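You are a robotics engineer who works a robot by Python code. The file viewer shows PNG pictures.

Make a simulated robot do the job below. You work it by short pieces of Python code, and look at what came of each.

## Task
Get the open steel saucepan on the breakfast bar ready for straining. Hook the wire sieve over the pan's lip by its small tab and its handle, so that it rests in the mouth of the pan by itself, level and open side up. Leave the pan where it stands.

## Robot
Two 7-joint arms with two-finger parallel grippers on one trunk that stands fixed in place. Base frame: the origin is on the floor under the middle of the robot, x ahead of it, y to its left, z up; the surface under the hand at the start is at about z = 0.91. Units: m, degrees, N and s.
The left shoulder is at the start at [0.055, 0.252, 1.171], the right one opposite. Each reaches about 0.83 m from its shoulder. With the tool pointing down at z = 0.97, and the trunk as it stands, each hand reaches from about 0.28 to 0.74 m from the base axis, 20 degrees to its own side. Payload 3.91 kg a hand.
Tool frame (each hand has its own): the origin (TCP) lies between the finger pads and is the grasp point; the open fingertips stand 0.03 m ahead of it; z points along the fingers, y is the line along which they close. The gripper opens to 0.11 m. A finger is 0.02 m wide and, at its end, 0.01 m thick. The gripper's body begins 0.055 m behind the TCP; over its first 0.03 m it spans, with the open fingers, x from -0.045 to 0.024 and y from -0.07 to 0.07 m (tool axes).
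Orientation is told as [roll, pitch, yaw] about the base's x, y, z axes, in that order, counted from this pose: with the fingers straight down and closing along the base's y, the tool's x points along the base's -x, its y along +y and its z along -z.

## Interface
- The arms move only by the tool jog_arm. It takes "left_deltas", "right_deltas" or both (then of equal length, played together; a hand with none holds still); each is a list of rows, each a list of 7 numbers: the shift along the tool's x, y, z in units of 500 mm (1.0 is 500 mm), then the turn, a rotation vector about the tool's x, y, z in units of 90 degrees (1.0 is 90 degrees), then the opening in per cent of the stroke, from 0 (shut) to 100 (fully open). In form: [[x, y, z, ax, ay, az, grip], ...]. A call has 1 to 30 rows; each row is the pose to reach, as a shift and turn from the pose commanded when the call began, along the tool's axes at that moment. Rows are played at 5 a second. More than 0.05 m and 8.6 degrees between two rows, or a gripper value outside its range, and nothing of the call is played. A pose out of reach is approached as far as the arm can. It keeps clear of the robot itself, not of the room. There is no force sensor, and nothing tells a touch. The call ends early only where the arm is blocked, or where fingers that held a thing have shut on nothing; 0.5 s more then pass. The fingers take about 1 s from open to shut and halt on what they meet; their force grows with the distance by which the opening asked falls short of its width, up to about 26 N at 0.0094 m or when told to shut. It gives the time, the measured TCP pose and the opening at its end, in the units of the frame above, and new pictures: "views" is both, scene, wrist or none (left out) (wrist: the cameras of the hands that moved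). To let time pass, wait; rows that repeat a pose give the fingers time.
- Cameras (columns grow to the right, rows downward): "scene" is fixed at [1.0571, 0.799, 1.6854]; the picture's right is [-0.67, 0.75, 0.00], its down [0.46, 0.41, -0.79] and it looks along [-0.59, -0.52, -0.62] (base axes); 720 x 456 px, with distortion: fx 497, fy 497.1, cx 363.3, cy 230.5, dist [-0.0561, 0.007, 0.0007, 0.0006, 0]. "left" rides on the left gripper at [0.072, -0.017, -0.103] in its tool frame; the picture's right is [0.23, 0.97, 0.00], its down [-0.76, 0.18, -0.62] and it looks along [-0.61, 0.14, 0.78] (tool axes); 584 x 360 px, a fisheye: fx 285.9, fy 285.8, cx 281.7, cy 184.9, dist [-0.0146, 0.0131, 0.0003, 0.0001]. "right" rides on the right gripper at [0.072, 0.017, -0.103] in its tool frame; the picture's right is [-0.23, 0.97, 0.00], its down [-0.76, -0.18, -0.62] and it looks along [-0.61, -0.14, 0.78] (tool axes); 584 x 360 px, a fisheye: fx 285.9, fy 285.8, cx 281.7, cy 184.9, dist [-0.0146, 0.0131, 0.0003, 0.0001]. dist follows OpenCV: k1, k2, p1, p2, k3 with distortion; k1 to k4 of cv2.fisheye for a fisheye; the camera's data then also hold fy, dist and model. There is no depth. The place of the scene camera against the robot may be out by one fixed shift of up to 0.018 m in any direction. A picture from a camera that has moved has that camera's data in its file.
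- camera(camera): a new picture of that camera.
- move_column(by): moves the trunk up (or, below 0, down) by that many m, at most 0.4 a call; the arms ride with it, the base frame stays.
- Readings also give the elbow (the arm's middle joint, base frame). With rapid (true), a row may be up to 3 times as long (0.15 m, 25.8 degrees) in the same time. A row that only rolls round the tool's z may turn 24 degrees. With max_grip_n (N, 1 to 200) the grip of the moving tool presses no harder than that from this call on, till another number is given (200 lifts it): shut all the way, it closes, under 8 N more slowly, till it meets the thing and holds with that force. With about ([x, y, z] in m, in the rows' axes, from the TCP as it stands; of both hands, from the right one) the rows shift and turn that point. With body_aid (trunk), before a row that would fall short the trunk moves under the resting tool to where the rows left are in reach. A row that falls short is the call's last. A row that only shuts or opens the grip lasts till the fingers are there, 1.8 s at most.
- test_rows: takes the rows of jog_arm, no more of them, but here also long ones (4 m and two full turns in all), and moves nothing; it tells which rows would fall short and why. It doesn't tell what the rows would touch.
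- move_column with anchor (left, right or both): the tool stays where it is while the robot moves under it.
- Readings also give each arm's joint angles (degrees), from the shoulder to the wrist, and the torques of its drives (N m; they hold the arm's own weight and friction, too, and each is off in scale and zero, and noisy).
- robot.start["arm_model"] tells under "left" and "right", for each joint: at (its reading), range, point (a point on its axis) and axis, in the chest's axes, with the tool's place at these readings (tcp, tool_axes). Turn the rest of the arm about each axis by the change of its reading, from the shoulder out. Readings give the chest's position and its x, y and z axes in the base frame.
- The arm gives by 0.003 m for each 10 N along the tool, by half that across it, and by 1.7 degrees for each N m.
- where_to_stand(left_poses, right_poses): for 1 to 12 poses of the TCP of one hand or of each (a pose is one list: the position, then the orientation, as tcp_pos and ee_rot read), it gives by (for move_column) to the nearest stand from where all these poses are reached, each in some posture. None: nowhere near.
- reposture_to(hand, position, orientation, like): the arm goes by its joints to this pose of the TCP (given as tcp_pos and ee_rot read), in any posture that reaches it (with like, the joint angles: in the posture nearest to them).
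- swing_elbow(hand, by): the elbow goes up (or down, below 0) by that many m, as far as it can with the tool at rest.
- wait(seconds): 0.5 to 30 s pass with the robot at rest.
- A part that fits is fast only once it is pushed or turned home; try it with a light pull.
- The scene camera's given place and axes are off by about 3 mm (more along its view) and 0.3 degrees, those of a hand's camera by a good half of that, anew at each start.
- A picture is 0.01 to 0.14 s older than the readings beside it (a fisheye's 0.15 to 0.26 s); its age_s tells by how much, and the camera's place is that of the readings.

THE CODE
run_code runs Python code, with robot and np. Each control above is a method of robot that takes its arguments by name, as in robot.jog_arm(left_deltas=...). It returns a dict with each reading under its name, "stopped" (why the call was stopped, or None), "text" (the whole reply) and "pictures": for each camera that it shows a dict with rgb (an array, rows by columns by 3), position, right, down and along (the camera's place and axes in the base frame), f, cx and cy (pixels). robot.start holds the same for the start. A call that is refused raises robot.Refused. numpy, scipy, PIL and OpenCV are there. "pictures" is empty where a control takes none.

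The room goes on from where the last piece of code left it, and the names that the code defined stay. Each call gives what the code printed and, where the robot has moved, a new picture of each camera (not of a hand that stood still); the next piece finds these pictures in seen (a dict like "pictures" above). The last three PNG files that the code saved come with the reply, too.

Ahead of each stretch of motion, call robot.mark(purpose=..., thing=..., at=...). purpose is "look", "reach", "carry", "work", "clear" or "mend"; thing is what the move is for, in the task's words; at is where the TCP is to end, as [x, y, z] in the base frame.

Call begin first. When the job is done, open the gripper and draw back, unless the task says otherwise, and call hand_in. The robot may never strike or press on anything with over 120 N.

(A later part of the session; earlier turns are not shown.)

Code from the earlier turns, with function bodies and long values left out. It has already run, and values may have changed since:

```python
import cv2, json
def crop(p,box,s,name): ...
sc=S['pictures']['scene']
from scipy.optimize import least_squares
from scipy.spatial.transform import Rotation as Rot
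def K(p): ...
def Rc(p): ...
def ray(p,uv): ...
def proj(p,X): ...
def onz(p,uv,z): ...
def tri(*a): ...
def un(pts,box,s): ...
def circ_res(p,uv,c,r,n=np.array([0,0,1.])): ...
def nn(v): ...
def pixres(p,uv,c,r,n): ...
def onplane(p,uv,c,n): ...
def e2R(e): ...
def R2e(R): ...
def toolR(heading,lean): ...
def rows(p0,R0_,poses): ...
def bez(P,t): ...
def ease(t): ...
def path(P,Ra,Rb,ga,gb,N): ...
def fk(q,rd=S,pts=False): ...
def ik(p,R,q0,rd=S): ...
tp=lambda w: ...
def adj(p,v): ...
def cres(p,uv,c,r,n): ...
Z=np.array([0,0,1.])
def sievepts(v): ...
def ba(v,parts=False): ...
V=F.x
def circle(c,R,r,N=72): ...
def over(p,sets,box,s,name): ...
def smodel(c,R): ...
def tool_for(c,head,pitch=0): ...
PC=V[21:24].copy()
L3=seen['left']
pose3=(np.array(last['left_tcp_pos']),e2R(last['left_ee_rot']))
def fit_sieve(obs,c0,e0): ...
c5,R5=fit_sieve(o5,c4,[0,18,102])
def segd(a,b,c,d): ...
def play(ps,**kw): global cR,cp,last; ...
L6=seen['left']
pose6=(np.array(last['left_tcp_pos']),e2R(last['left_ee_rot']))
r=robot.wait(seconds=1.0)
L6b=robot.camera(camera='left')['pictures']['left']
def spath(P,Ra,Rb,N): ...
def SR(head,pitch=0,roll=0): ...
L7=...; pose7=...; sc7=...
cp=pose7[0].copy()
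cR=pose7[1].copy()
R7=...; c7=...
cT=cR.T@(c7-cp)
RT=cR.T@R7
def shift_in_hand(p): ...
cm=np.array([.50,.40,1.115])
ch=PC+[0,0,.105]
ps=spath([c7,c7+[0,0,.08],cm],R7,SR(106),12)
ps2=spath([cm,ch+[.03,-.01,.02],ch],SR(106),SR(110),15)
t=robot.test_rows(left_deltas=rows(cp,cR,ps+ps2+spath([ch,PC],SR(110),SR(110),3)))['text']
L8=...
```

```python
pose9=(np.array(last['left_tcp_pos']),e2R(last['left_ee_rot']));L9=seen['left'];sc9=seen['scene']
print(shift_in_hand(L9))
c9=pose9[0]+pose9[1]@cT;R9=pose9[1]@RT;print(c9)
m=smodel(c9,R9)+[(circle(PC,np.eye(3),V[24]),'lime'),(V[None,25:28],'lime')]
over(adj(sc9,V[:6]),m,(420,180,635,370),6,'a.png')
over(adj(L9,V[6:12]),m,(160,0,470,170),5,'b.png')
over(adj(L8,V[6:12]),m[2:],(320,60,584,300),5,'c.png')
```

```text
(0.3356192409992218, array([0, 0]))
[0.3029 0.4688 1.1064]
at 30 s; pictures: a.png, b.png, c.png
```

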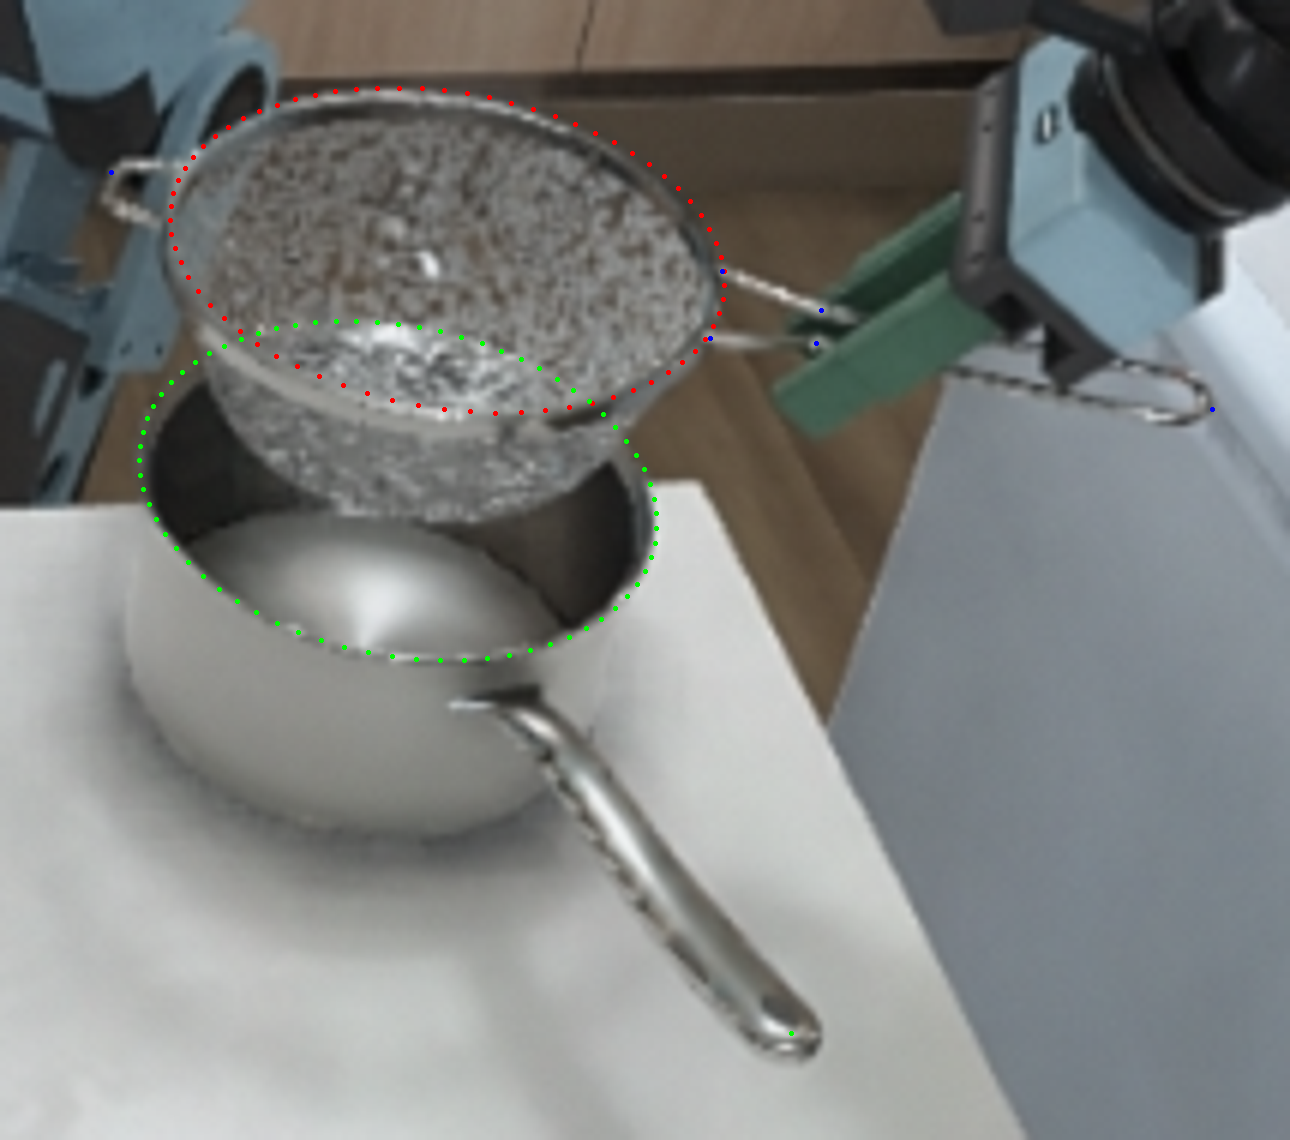

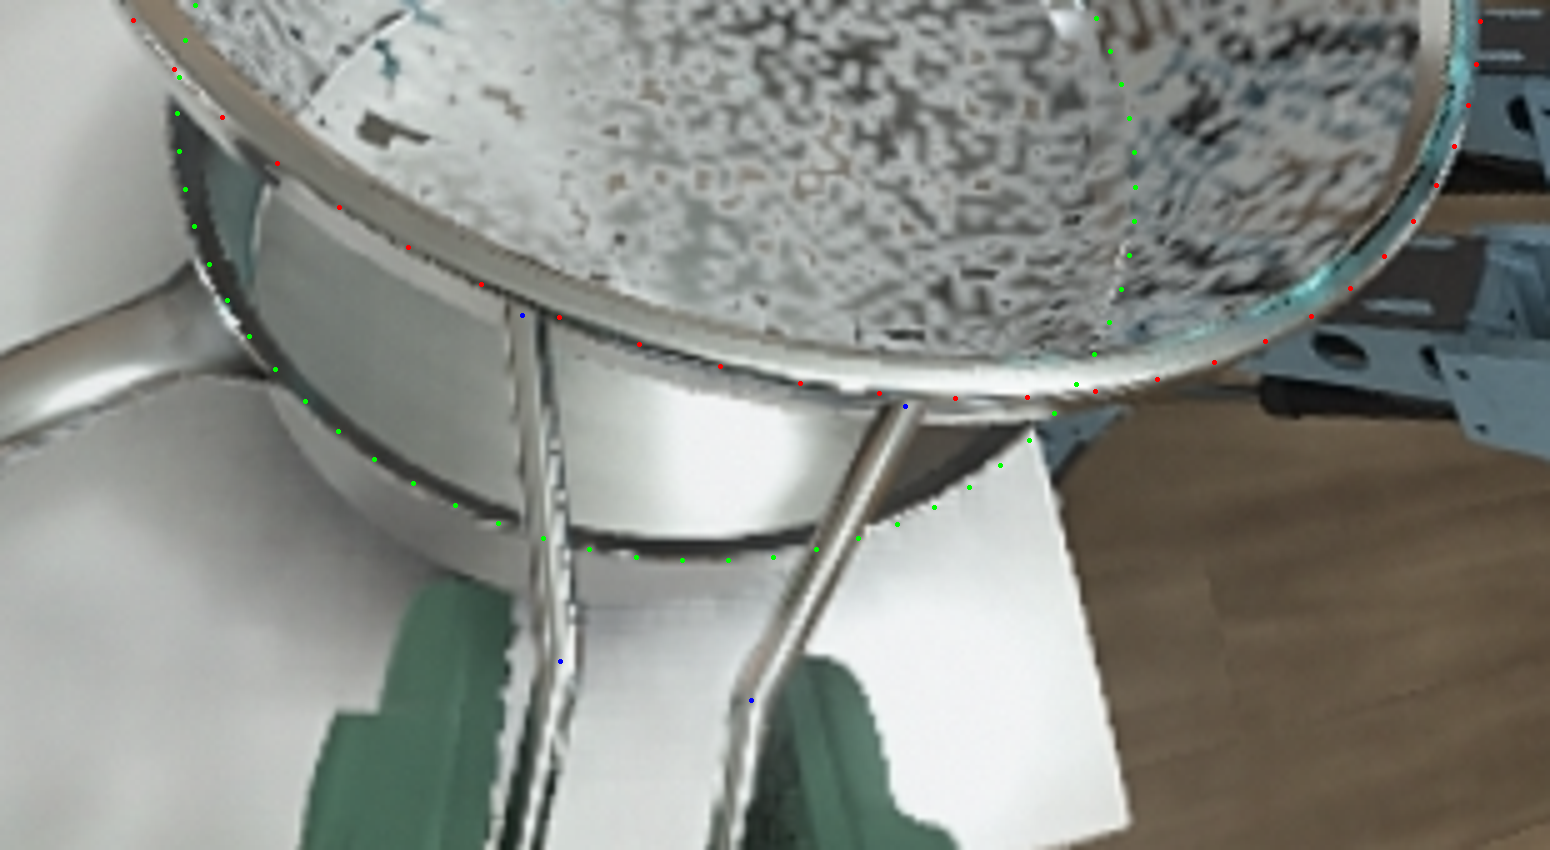

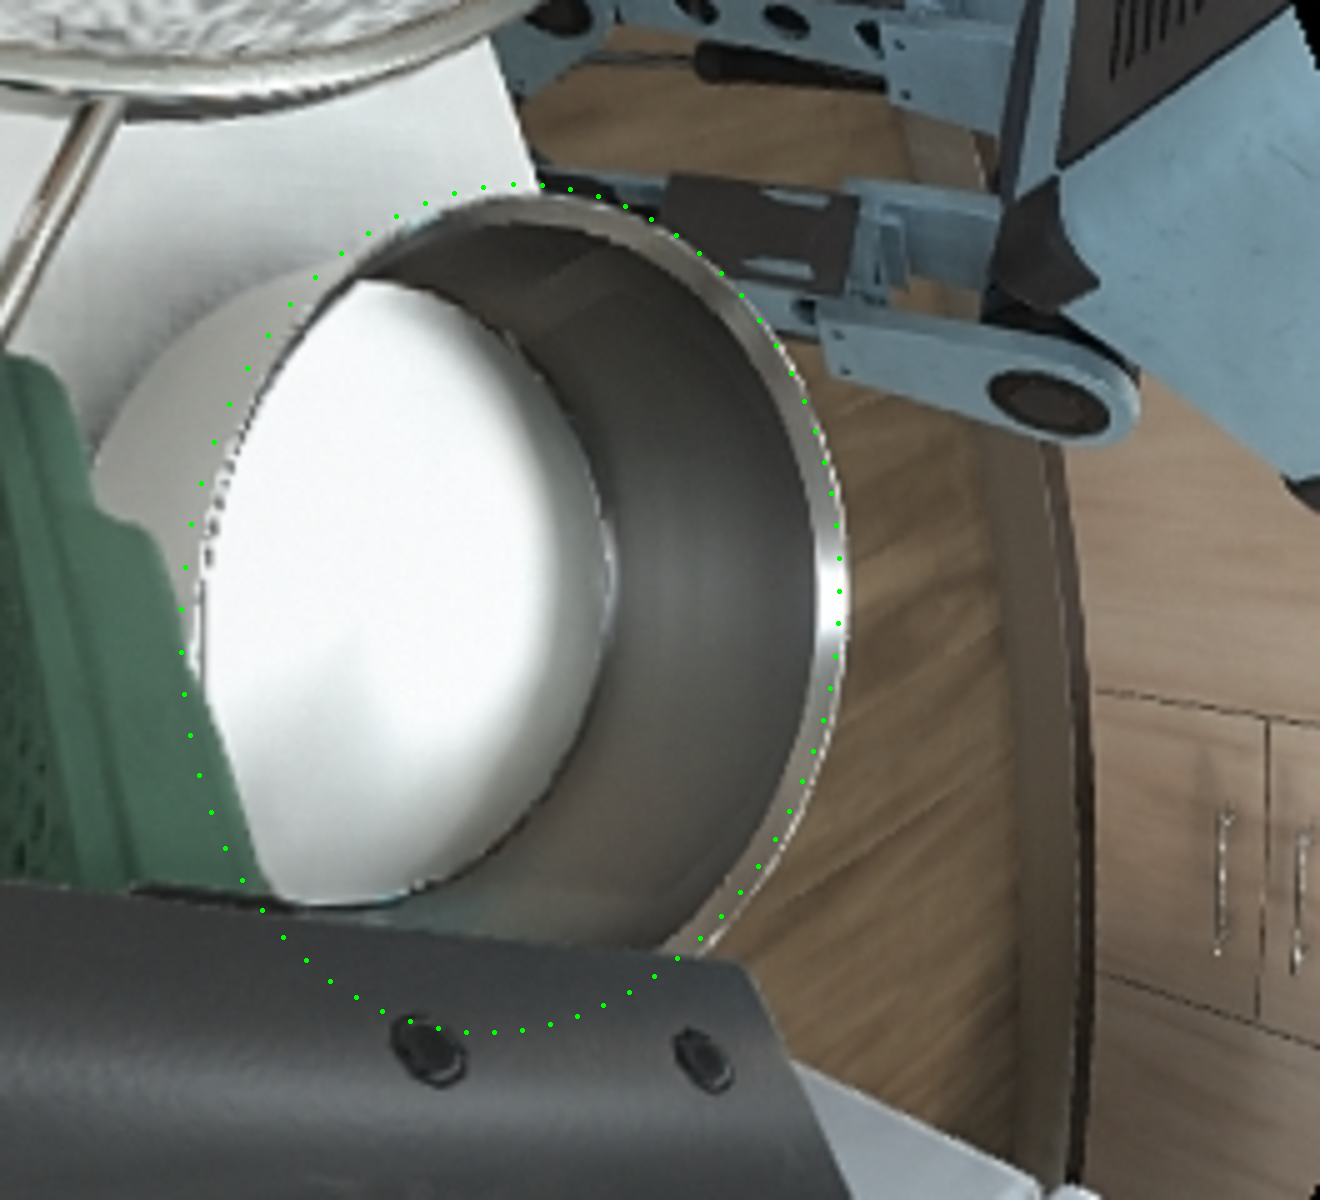

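```python
pan3=un([(705,755),(745,698),(800,641),(870,592),(940,563),(1020,551),(1090,562),(1150,600),(1190,660),(1205,730),(1195,810),(1165,880),(1120,945),(1075,993)],(180,0),4)
pan8=un([(200,650),(205,550),(228,465),(270,375),(340,285),(420,222),(520,193),(620,205),(720,265),(790,360),(835,480),(850,600),(840,700),(800,820),(720,940)],(320,60),5)
pan9=un([(167,110),(173,190),(197,265),(240,335),(310,405),(400,472),(490,520),(600,551),(700,560),(800,549),(900,516),(980,468),(1025,432),(1125,250)],(160,0),5)
rimS9=un([(163,225),(190,152),(270,103),(380,87),(480,97),(580,128),(660,180),(715,260),(700,350),(640,398),(560,417),(450,414),(350,390),(260,348),(195,295)],(420,180),6)
ptS9=un([(722,272),(708,340),(820,311),(1206,408),(113,182)],(420,180),6)
rimS7=un([(150,370),(168,290),(230,216),(330,165),(440,149),(550,162),(650,212),(718,290),(737,365),(705,455),(620,532),(530,568),(440,579),(330,562),(235,515),(175,452)],(285,250),6)
ptS7=un([(731,412),(682,493),(1186,636),(138,236)],(285,250),6)
rimL7=un([(58,5),(135,92),(260,182),(400,254),(560,299),(760,321),(900,304),(1020,250),(1100,170),(1143,40)],(170,0),4)
ptL7=un([(683,320),(381,246),(561,558),(412,530)],(170,0),4)
def moved(p,pose,d):
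    dR=Rot.from_rotvec(d[3:]).as_matrix();q=dict(p)
    q['position']=pose[0]+d[:3]+dR@(p['position']-pose[0]);q['right'],q['down'],q['along']=(dR@Rc(p)).T
    return q,(pose[0]+d[:3],dR@pose[1])
def ba2(v,parts=False):
    o=ba(v[:43],True);s=adj(sc,v[:6]);ct=v[43:46];Rt=RT@Rot.from_rotvec(v[46:49]).as_matrix()
    D=v[49:73].reshape(4,6);o.append((D/np.r_[[.0007]*3,[.003]*3]).ravel())
    l3,_=moved(adj(L3,v[6:12]),pose3,D[0]);l7,p7=moved(adj(L7,v[6:12]),pose7,D[1]);l8,_=moved(adj(L8,v[6:12]),(np.array([.4635,.529,1.116]),np.eye(3)),D[2]);l9,p9=moved(adj(L9,v[6:12]),pose9,D[3])
    for l,uv in ((l3,pan3),(l8,pan8),(l9,pan9)): o.append(cres(l,uv,v[21:24],v[24],Z))
    for cam,po,rim,idx,pt,sg in ((s,p7,rimS7,[0,1,4,5],ptS7,.8),(l7,p7,rimL7,[0,1,2,3],ptL7,1.2),(s,p9,rimS9,[0,1,2,4,5],ptS9,.8)):
        c=po[0]+po[1]@ct;R=po[1]@Rt
        o.append(cres(cam,rim,c,v[34],R[:,2])/sg);o.append((proj(cam,(c+sievepts(v[35:43])@R.T)[idx])-pt).ravel()/sg)
    if parts: return o,c,R
    return np.concatenate([np.ravel(x) for x in o])
F2=least_squares(ba2,np.r_[V,cT,np.zeros(27)],x_scale=.01);W=F2.x
for nme,a,b in (('scene',0,6),('left',6,12),('fing',18,21),('pan',21,25),('sieve',28,35),('shape',35,43),('D',49,73)): print(nme,W[a:b])
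o,c9,R9=ba2(W,True);print(c9,Rot.from_matrix(R9).as_euler('xyz',degrees=True),[round(float(np.sqrt(np.mean(np.square(x)))),1) for x in o])
```

```text
scene [-0.0029 -0.0045  0.0015  0.      0.0024 -0.0009]
left [-0.0019 -0.0007  0.0025 -0.0002 -0.0004  0.0027]
fing [0.0007 0.0286 0.0094]
pan [0.3023 0.469  1.0032 0.088 ]
sieve [ 0.7506  0.3526  0.9912 -0.0187  0.1181  2.3631  0.0897]
shape [ 0.0877  0.0186  0.1196  0.0088  0.2362  0.1114 -0.0021 -0.0004]
D [ 0.0015 -0.     -0.0004  0.0002 -0.001   0.0012 -0.0001 -0.0009  0.0004
 -0.0002 -0.0005 -0.0004  0.0008  0.     -0.0005  0.0006 -0.0028  0.0009
 -0.001  -0.0005 -0.0002 -0.001   0.0032 -0.0016]
[0.3015 0.4676 1.1046] [ -0.0813  -0.6433 109.6117] [0.4, 0.4, 1.2, 0.5, 0.2, 0.3, 0.6, 0.6, 0.2, 0.6, 0.6, 1.8, 0.7, 0.4, 0.1, 0.5, 0.3, 0.4, 0.6, 0.7, 0.3, 0.8, 0.9, 0.4, 0.6, 0.3, 0.5, 0.4, 0.4, 0.8, 0.6]
at 30 s; pictures: none, as the robot has not moved
```

```python
V=W[:43].copy();PC=V[21:24].copy()
cp=pose9[0].copy();cR=pose9[1].copy()
cT=cR.T@(c9-cp);RT=cR.T@R9
ca=PC+[0,0,.013]
ps=spath([c9,ca+[0,0,.045],ca],R9,SR(109.6),12)
robot.mark(purpose='carry',thing='wire sieve',at=[float(x) for x in tool_for(PC+[0,0,.007],109.6)[0]])
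play(ps)
def look():
    global po,Lx,sx
    po=(np.array(last['left_tcp_pos']),e2R(last['left_ee_rot']))
    Lx=robot.camera(camera='left')['pictures']['left'];sx=robot.camera(camera='scene')['pictures']['scene']
    c=po[0]+po[1]@cT;print(c,Rot.from_matrix(po[1]@RT).as_euler('xyz',degrees=True),shift_in_hand(Lx))
    m=smodel(c,po[1]@RT)+[(circle(PC,np.eye(3),V[24]),'lime'),(V[None,25:28],'lime')]
    crop(sx,(415,215,615,370),7,'a.png')
    over(adj(sx,V[:6]),m,(415,215,615,370),7,'b.png')
    over(adj(Lx,V[6:12]),m[2:],(160,0,470,170),5,'c.png')
look()
```

```text
None [('clock', 32.3), ('left_tcp_pos', [0.2586, 0.5971, 1.0178]), ('left_ee_rot', [0.8, 35.3, 110.3]), ('left_gripper_width', 0.0255), ('left_joint angles', [57.8, 120.4, -65.5, 94.3, -27.7, 72.9, -110.2]), ('left_joint torques', [1.17, 14.07, 5.45, -0.81, 0.2, 0.0, -0.04]), ('left_elbow', [-0.018, 0.5531, 1.2988])]
aim [0.259  0.5979 1.0177] [  0.5024  34.4429 109.9462]
[0.3023 0.4683 1.0184] [  0.2377   0.859  109.7855] (0.368944376707077, array([-7, 13]))
at 32 s; pictures: scene, left, a.png, b.png, c.png
```

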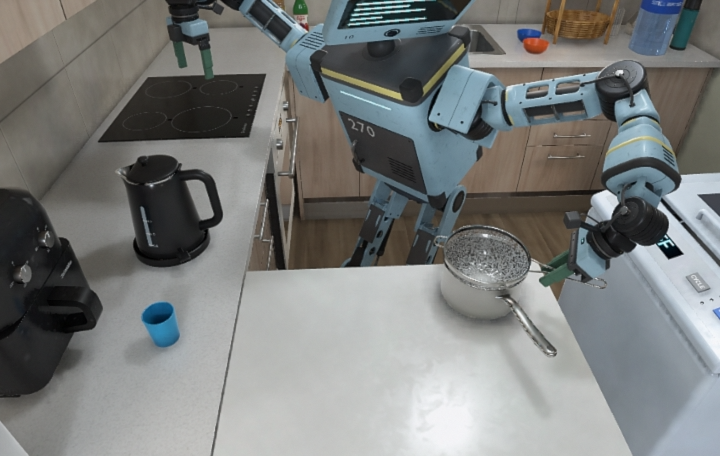

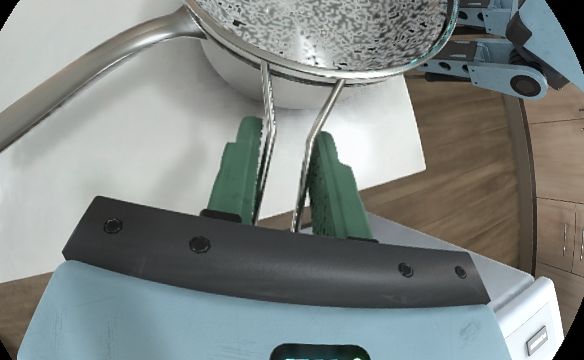

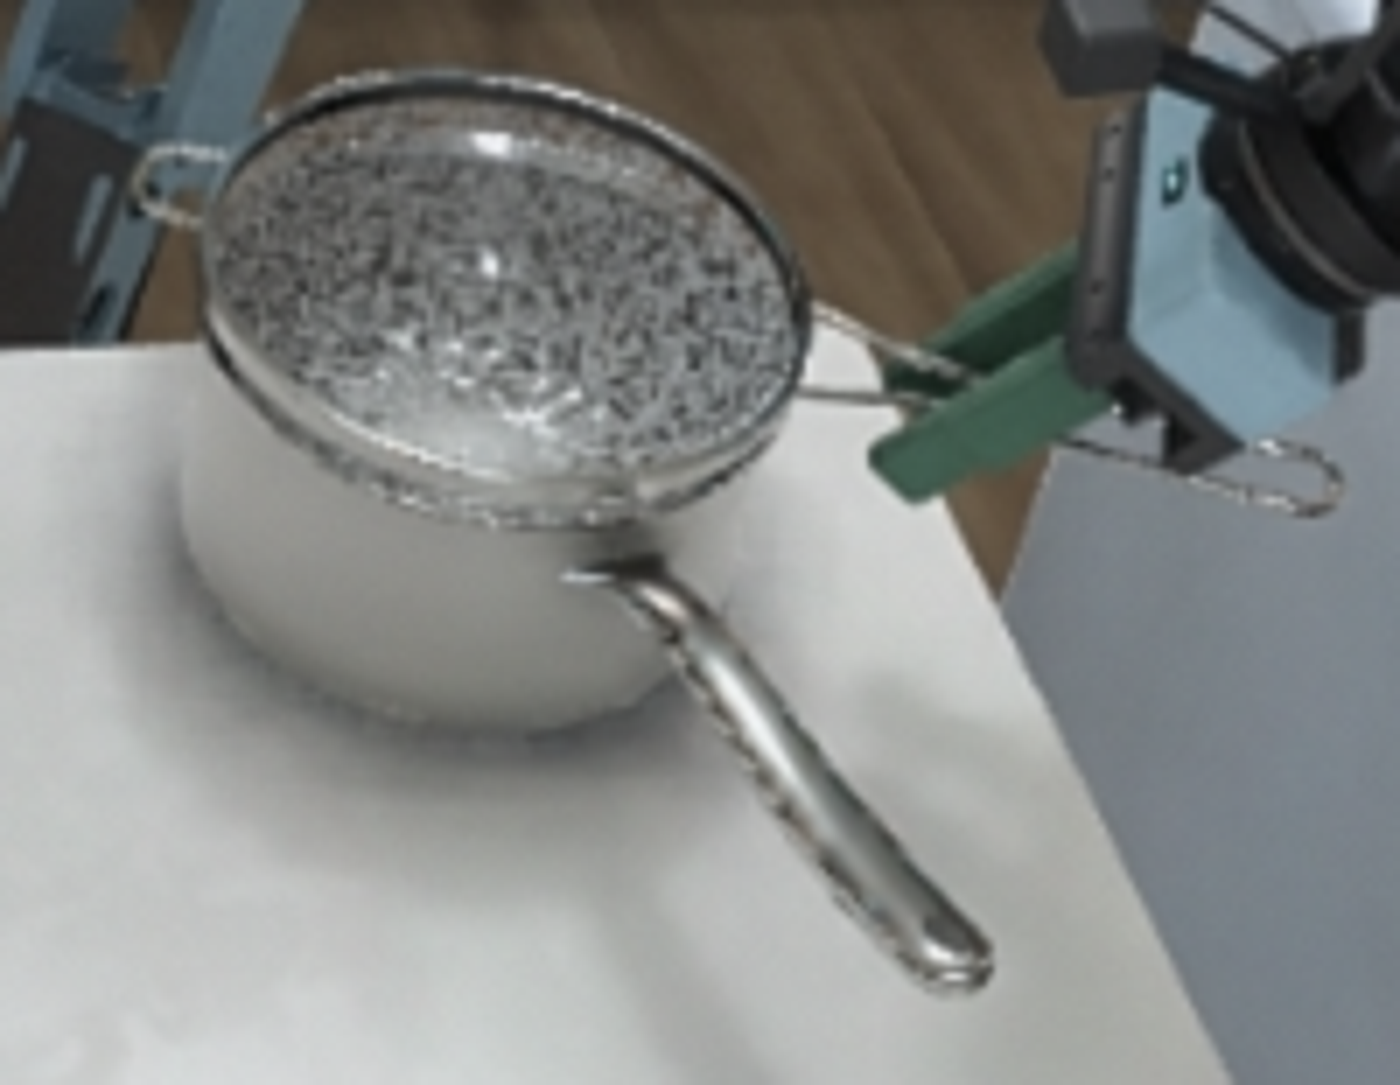

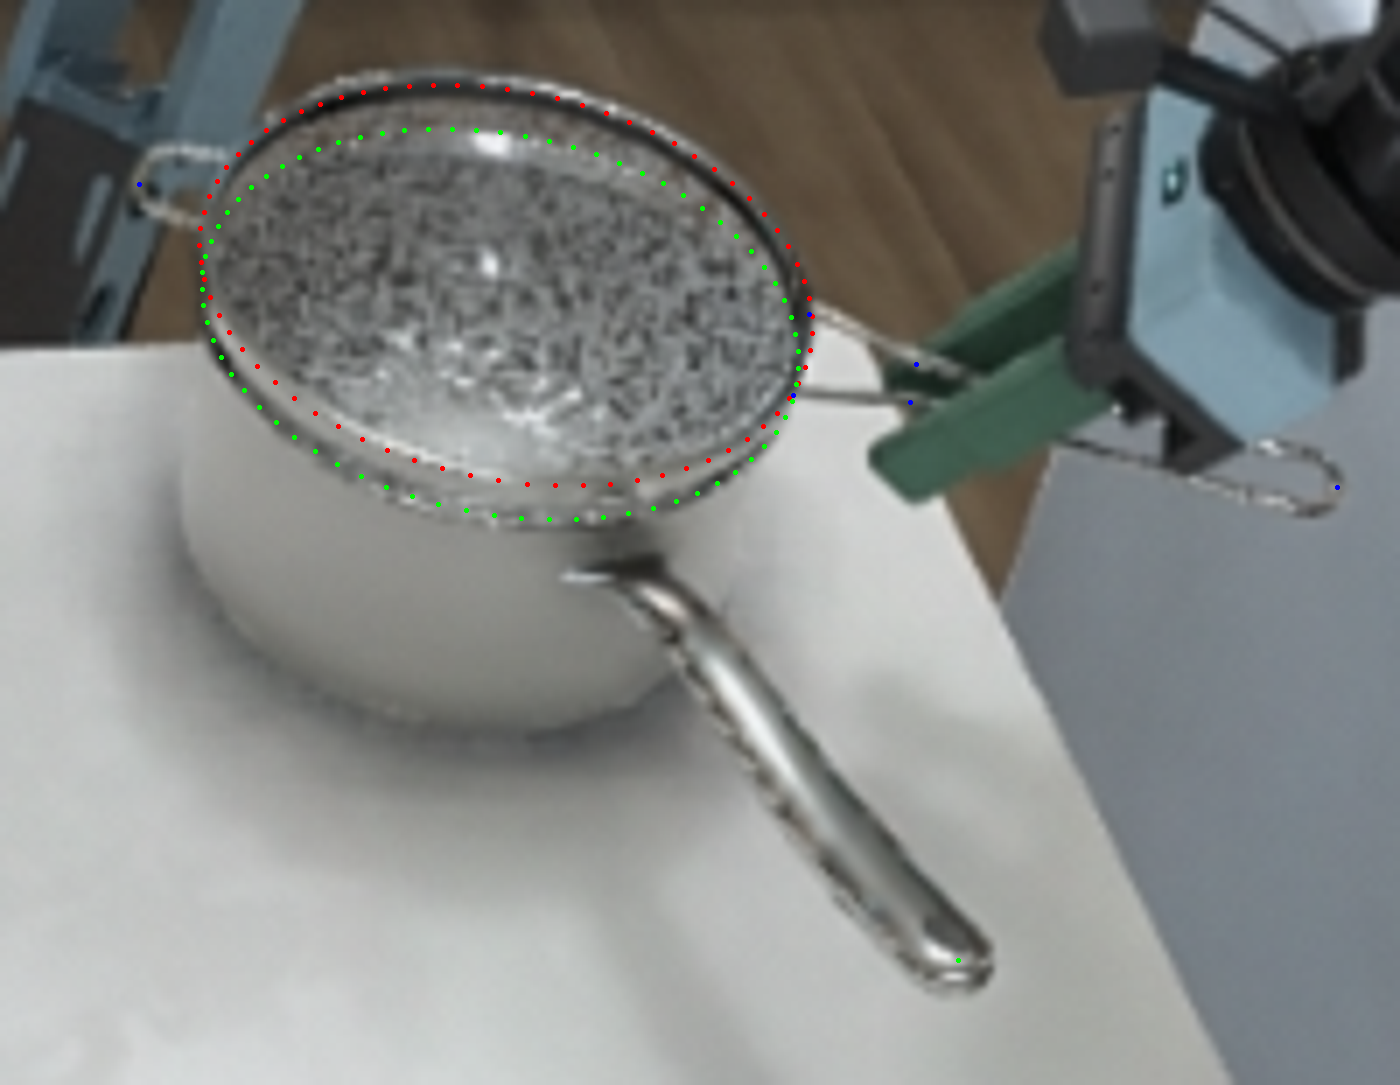

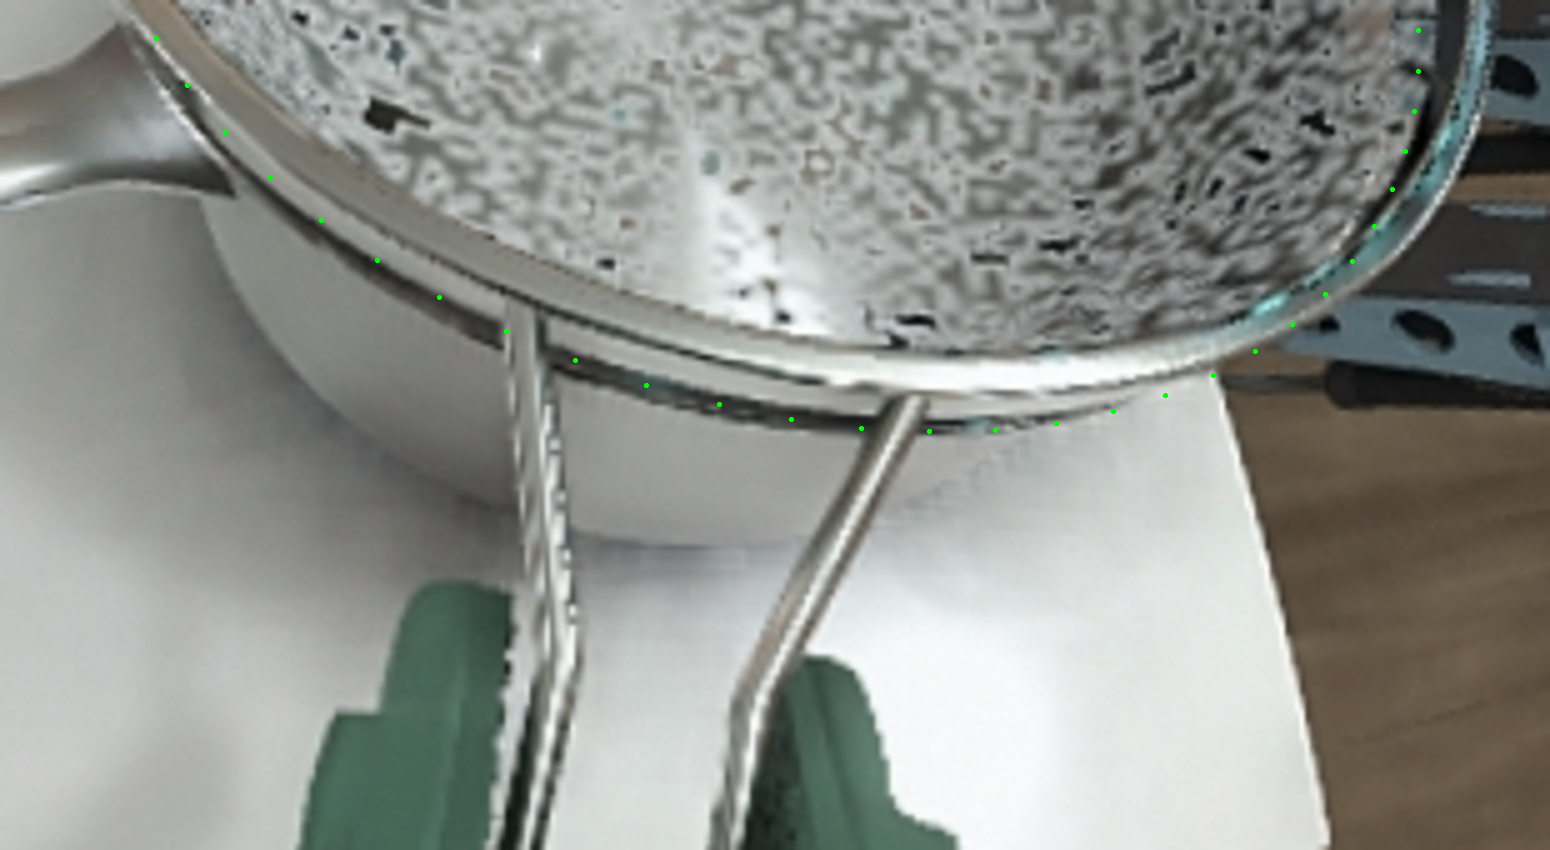

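```python
L10,s10,pose10=Lx,sx,po
bb=(415,215)
c10,R10=fit_sieve([(adj(s10,V[:6]),'rim',un([(200,240),(222,165),(290,102),(360,74),(440,68),(550,83),(650,120),(740,183),(798,260),(814,320),(785,405),(720,455),(640,478),(540,481),(440,462),(350,426),(270,368),(220,305)],bb,7),1),
 (adj(s10,V[:6]),[0,1,2,4,5],un([(812,308),(797,391),(915,357),(1335,492),(141,174)],bb,7),.7),
 (adj(L10,V[6:12]),'rim',un([(128,5),(215,108),(350,210),(500,297),(650,353),(800,383),(980,396),(1150,378),(1320,308),(1440,205),(1495,50)],(160,0),5),1.5),
 (adj(L10,V[6:12]),[0,1,2,3],un([(911,396),(522,304),(750,700),(562,660)],(160,0),5),1.5)],ca,[0,0,110])
panL10=un([(132,40),(220,165),(320,243),(420,302),(490,337),(600,384),(700,409),(800,427),(980,436),(1080,421),(1130,403)],(160,0),5)
panS10=un([(207,325),(245,400),(330,467),(420,506),(540,527),(640,517),(720,485),(770,440),(400,128),(490,131),(600,155),(690,200)],bb,7)
f=least_squares(lambda v:np.r_[cres(adj(L10,V[6:12]),panL10,v,V[24],Z)/1.5,cres(adj(s10,V[:6]),panS10,v,V[24],Z)],PC,x_scale=.01);print(f.x,np.round(f.fun,1))
print('offset in sieve axes',SR(110).T@(c10-f.x))
d=np.abs(s10['rgb'].astype(float)-sc9['rgb']).mean(2)
crop(np.clip(d*4,0,255).astype(np.uint8),(415,215,615,370),5,'a.png')
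```

```text
sieve [0.3054 0.47   1.0241] [  0.671    2.3981 110.1106] [ 0.3 -0.1  0.4  1.   0.8  0.6  0.4 -0.  -0.2 -0.2 -0.3 -0.1 -0.2 -0.2
 -0.1  0.1  0.   0.2  0.1  0.9 -0.1  0.6  0.9  1.4  0.7  0.6 -0.  -0.7
 -1.2 -0.4 -0.1  1.2  1.5  0.9  0.4  0.1 -0.7 -0.  -0.9  0.2 -0.   0.2
  0.2  0.7 -0.   0.2  0.2]
[0.3041 0.4709 1.004 ] [-0.1  0.8  0.1 -0.3 -0.3  0.3 -0.1 -0.   0.4  0.4 -0.2  0.3  0.7  0.4
  0.4  0.4  0.  -0.5 -0.9  1.   0.5  0.4  0.1]
offset in sieve axes [-0.0013 -0.0009  0.0201]
at 32 s; pictures: a.png
```

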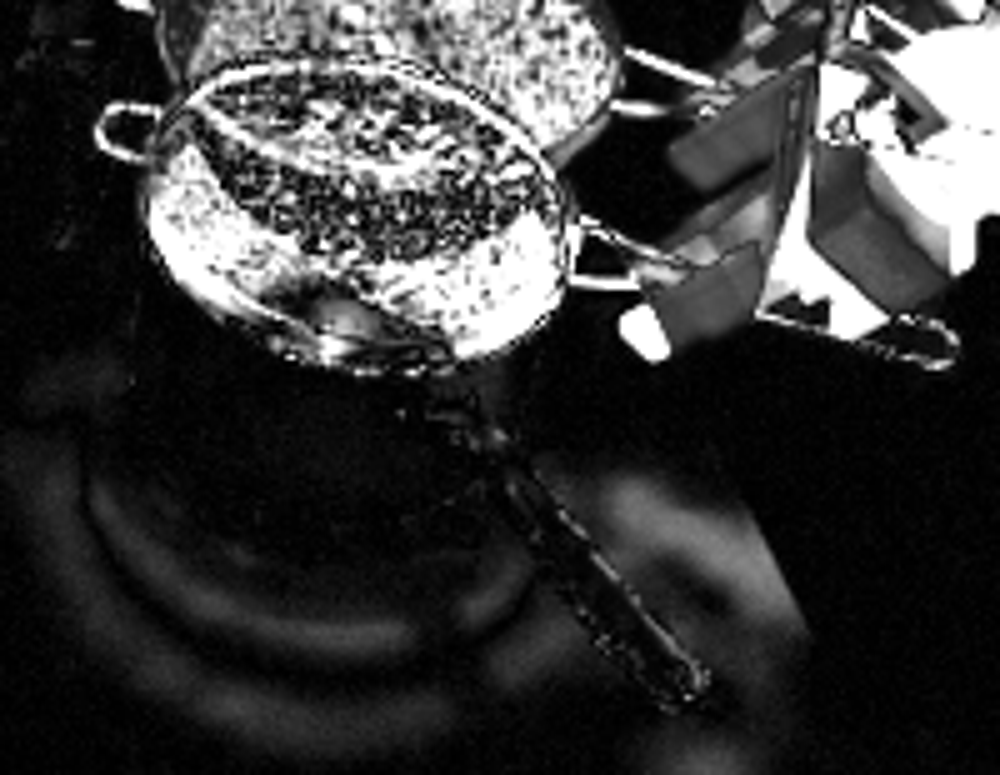

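```python
d=SR(110)@np.array([.002,.0007,0])
robot.mark(purpose='carry',thing='wire sieve',at=[float(x) for x in cp+d])
play([(cp+d/2,cR,0),(cp+d,cR,0)])
look()
```

```text
None [('clock', 32.7), ('left_tcp_pos', [0.2585, 0.5971, 1.0177]), ('left_ee_rot', [0.7, 35.4, 110.2]), ('left_gripper_width', 0.0255), ('left_joint angles', [57.9, 120.5, -65.7, 94.3, -27.7, 72.8, -110.4]), ('left_joint torques', [1.64, 15.81, 5.13, -2.13, -0.11, 0.0, -0.07]), ('left_elbow', [-0.018, 0.5531, 1.2988])]
aim [0.2577 0.5996 1.0177] [  0.5024  34.4429 109.9462]
[0.3021 0.4682 1.0185] [  0.1553   0.9583 109.742 ] (0.3558981418609619, array([17, 14]))
at 33 s; pictures: scene, a.png, b.png, c.png
```

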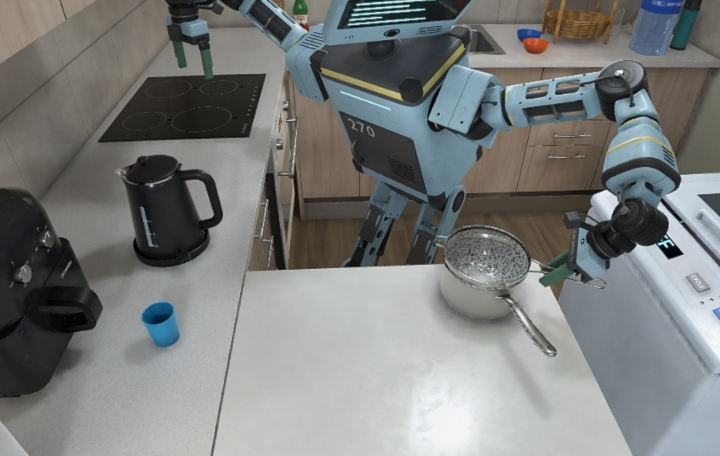

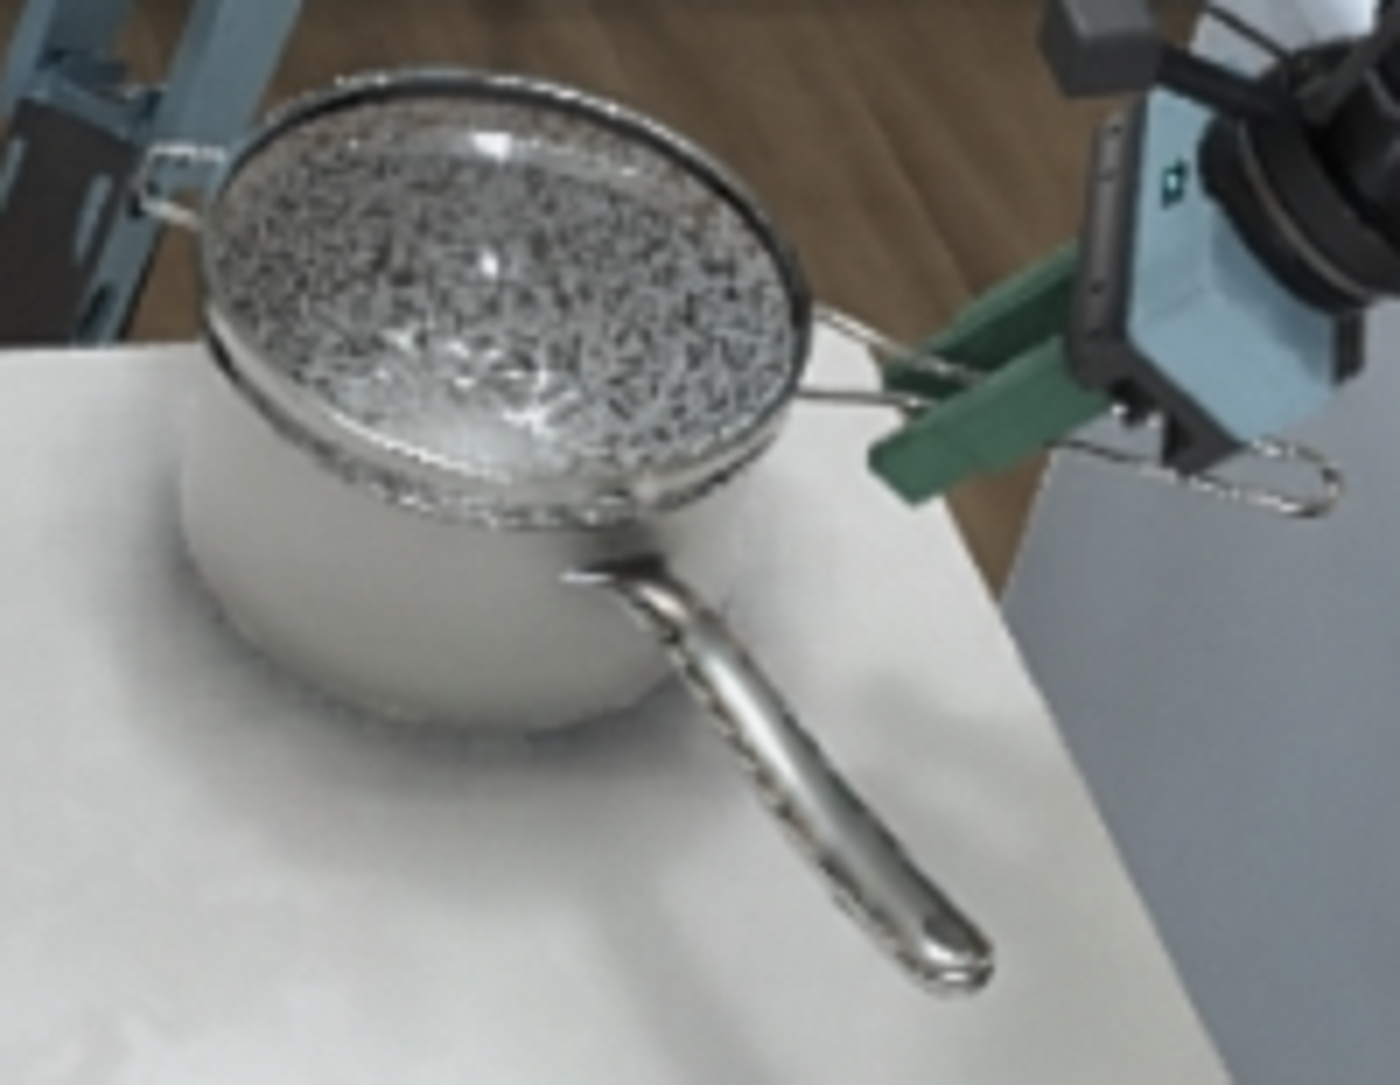

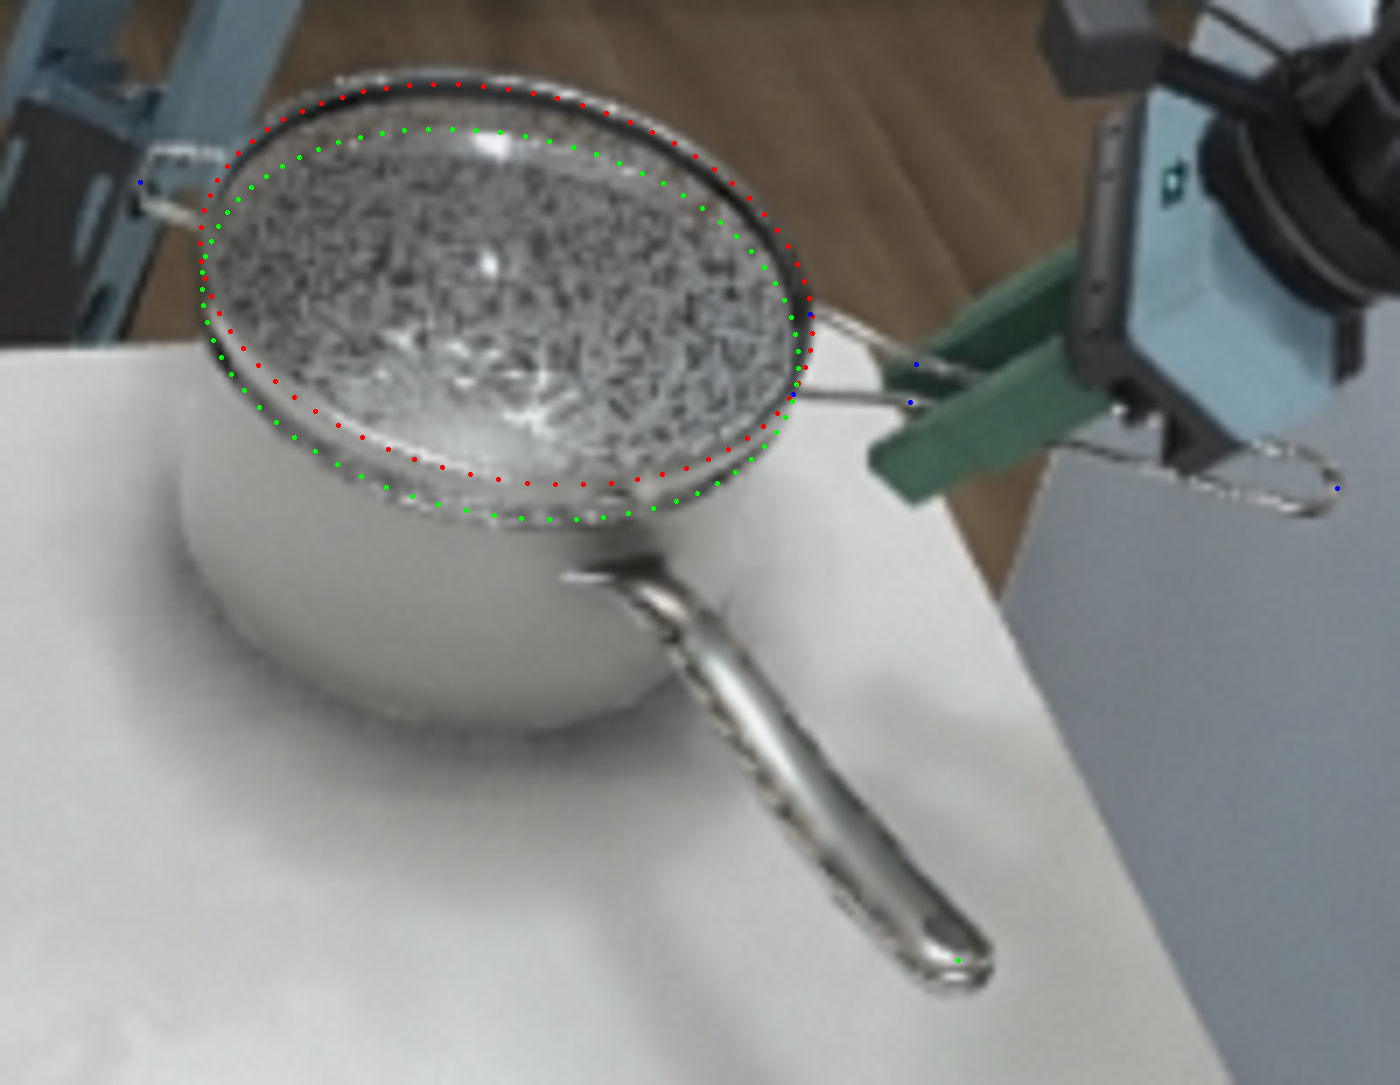

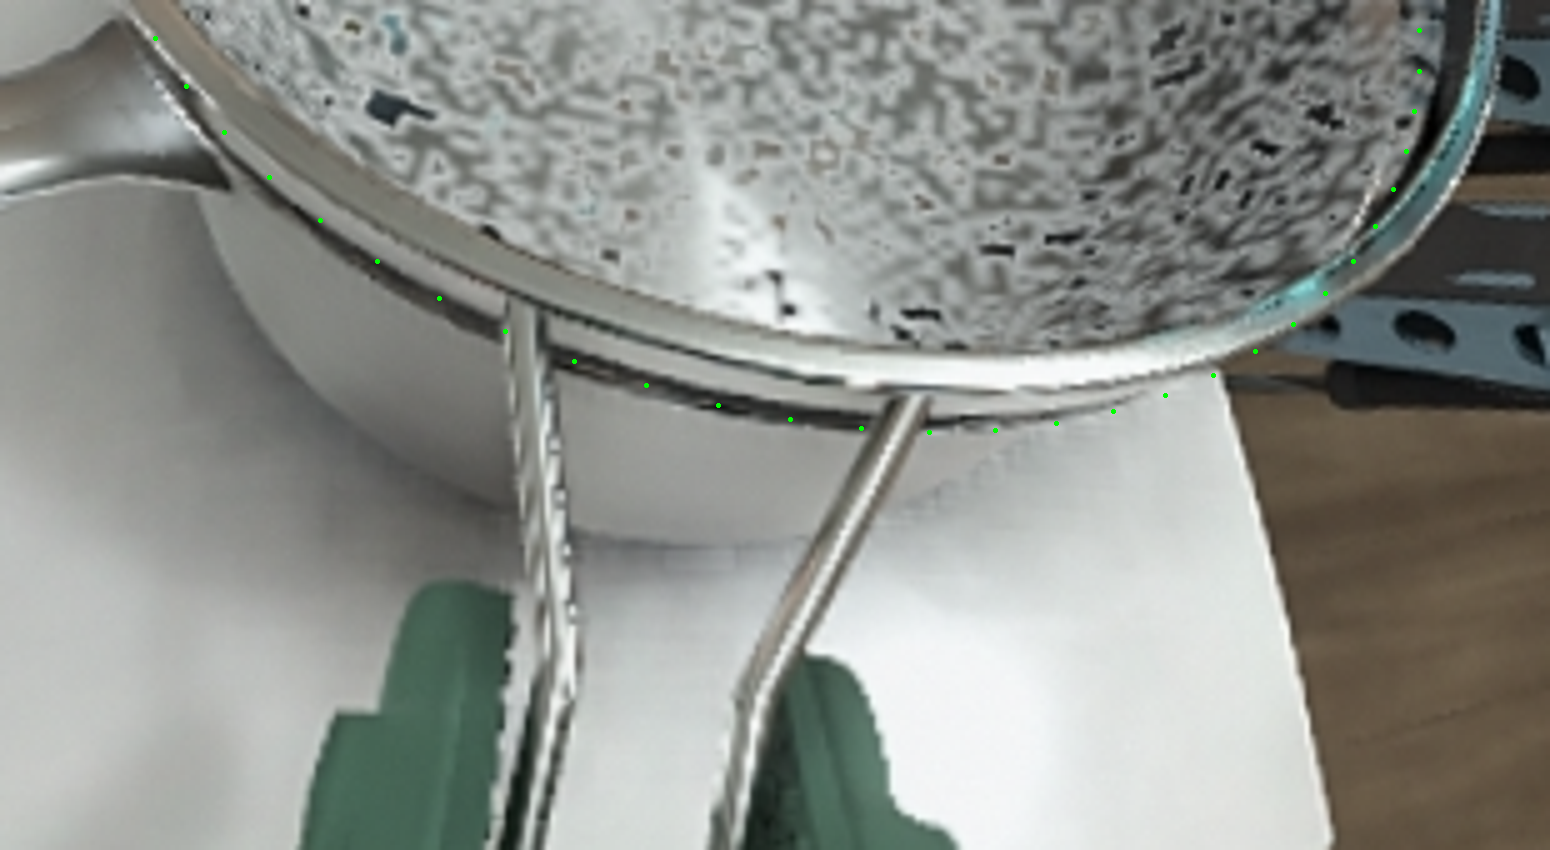

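```python
piv=c10-[0,0,.02]
dR=Rot.from_matrix(SR(110.1,-.3,.3)@R10.T).as_rotvec()
ps=[]
for t in np.arange(1,5)/4:
    Q_=Rot.from_rotvec(dR*ease(t)).as_matrix()
    ps.append((piv+Q_@(cp-piv)-d*.7*ease(t),Q_@cR,0))
robot.mark(purpose='work',thing='wire sieve',at=[float(x) for x in ps[-1][0]])
play(ps)
look()
```

```text
None [('clock', 33.8), ('left_tcp_pos', [0.2579, 0.597, 1.0251]), ('left_ee_rot', [0.0, 32.7, 109.9]), ('left_gripper_width', 0.0255), ('left_joint angles', [57.1, 121.9, -64.1, 96.1, -29.4, 71.4, -108.8]), ('left_joint torques', [1.43, 15.14, 6.76, -1.52, 0.8, 0.15, 0.05]), ('left_elbow', [-0.0205, 0.5493, 1.3037])]
aim [0.2588 0.5976 1.0242] [  0.0753  31.7429 109.7092]
[0.3017 0.4683 1.0195] [ -0.4125  -1.7443 109.8379] (0.40527981519699097, array([-6, 12]))
at 34 s; pictures: scene, left, a.png, b.png, c.png
```

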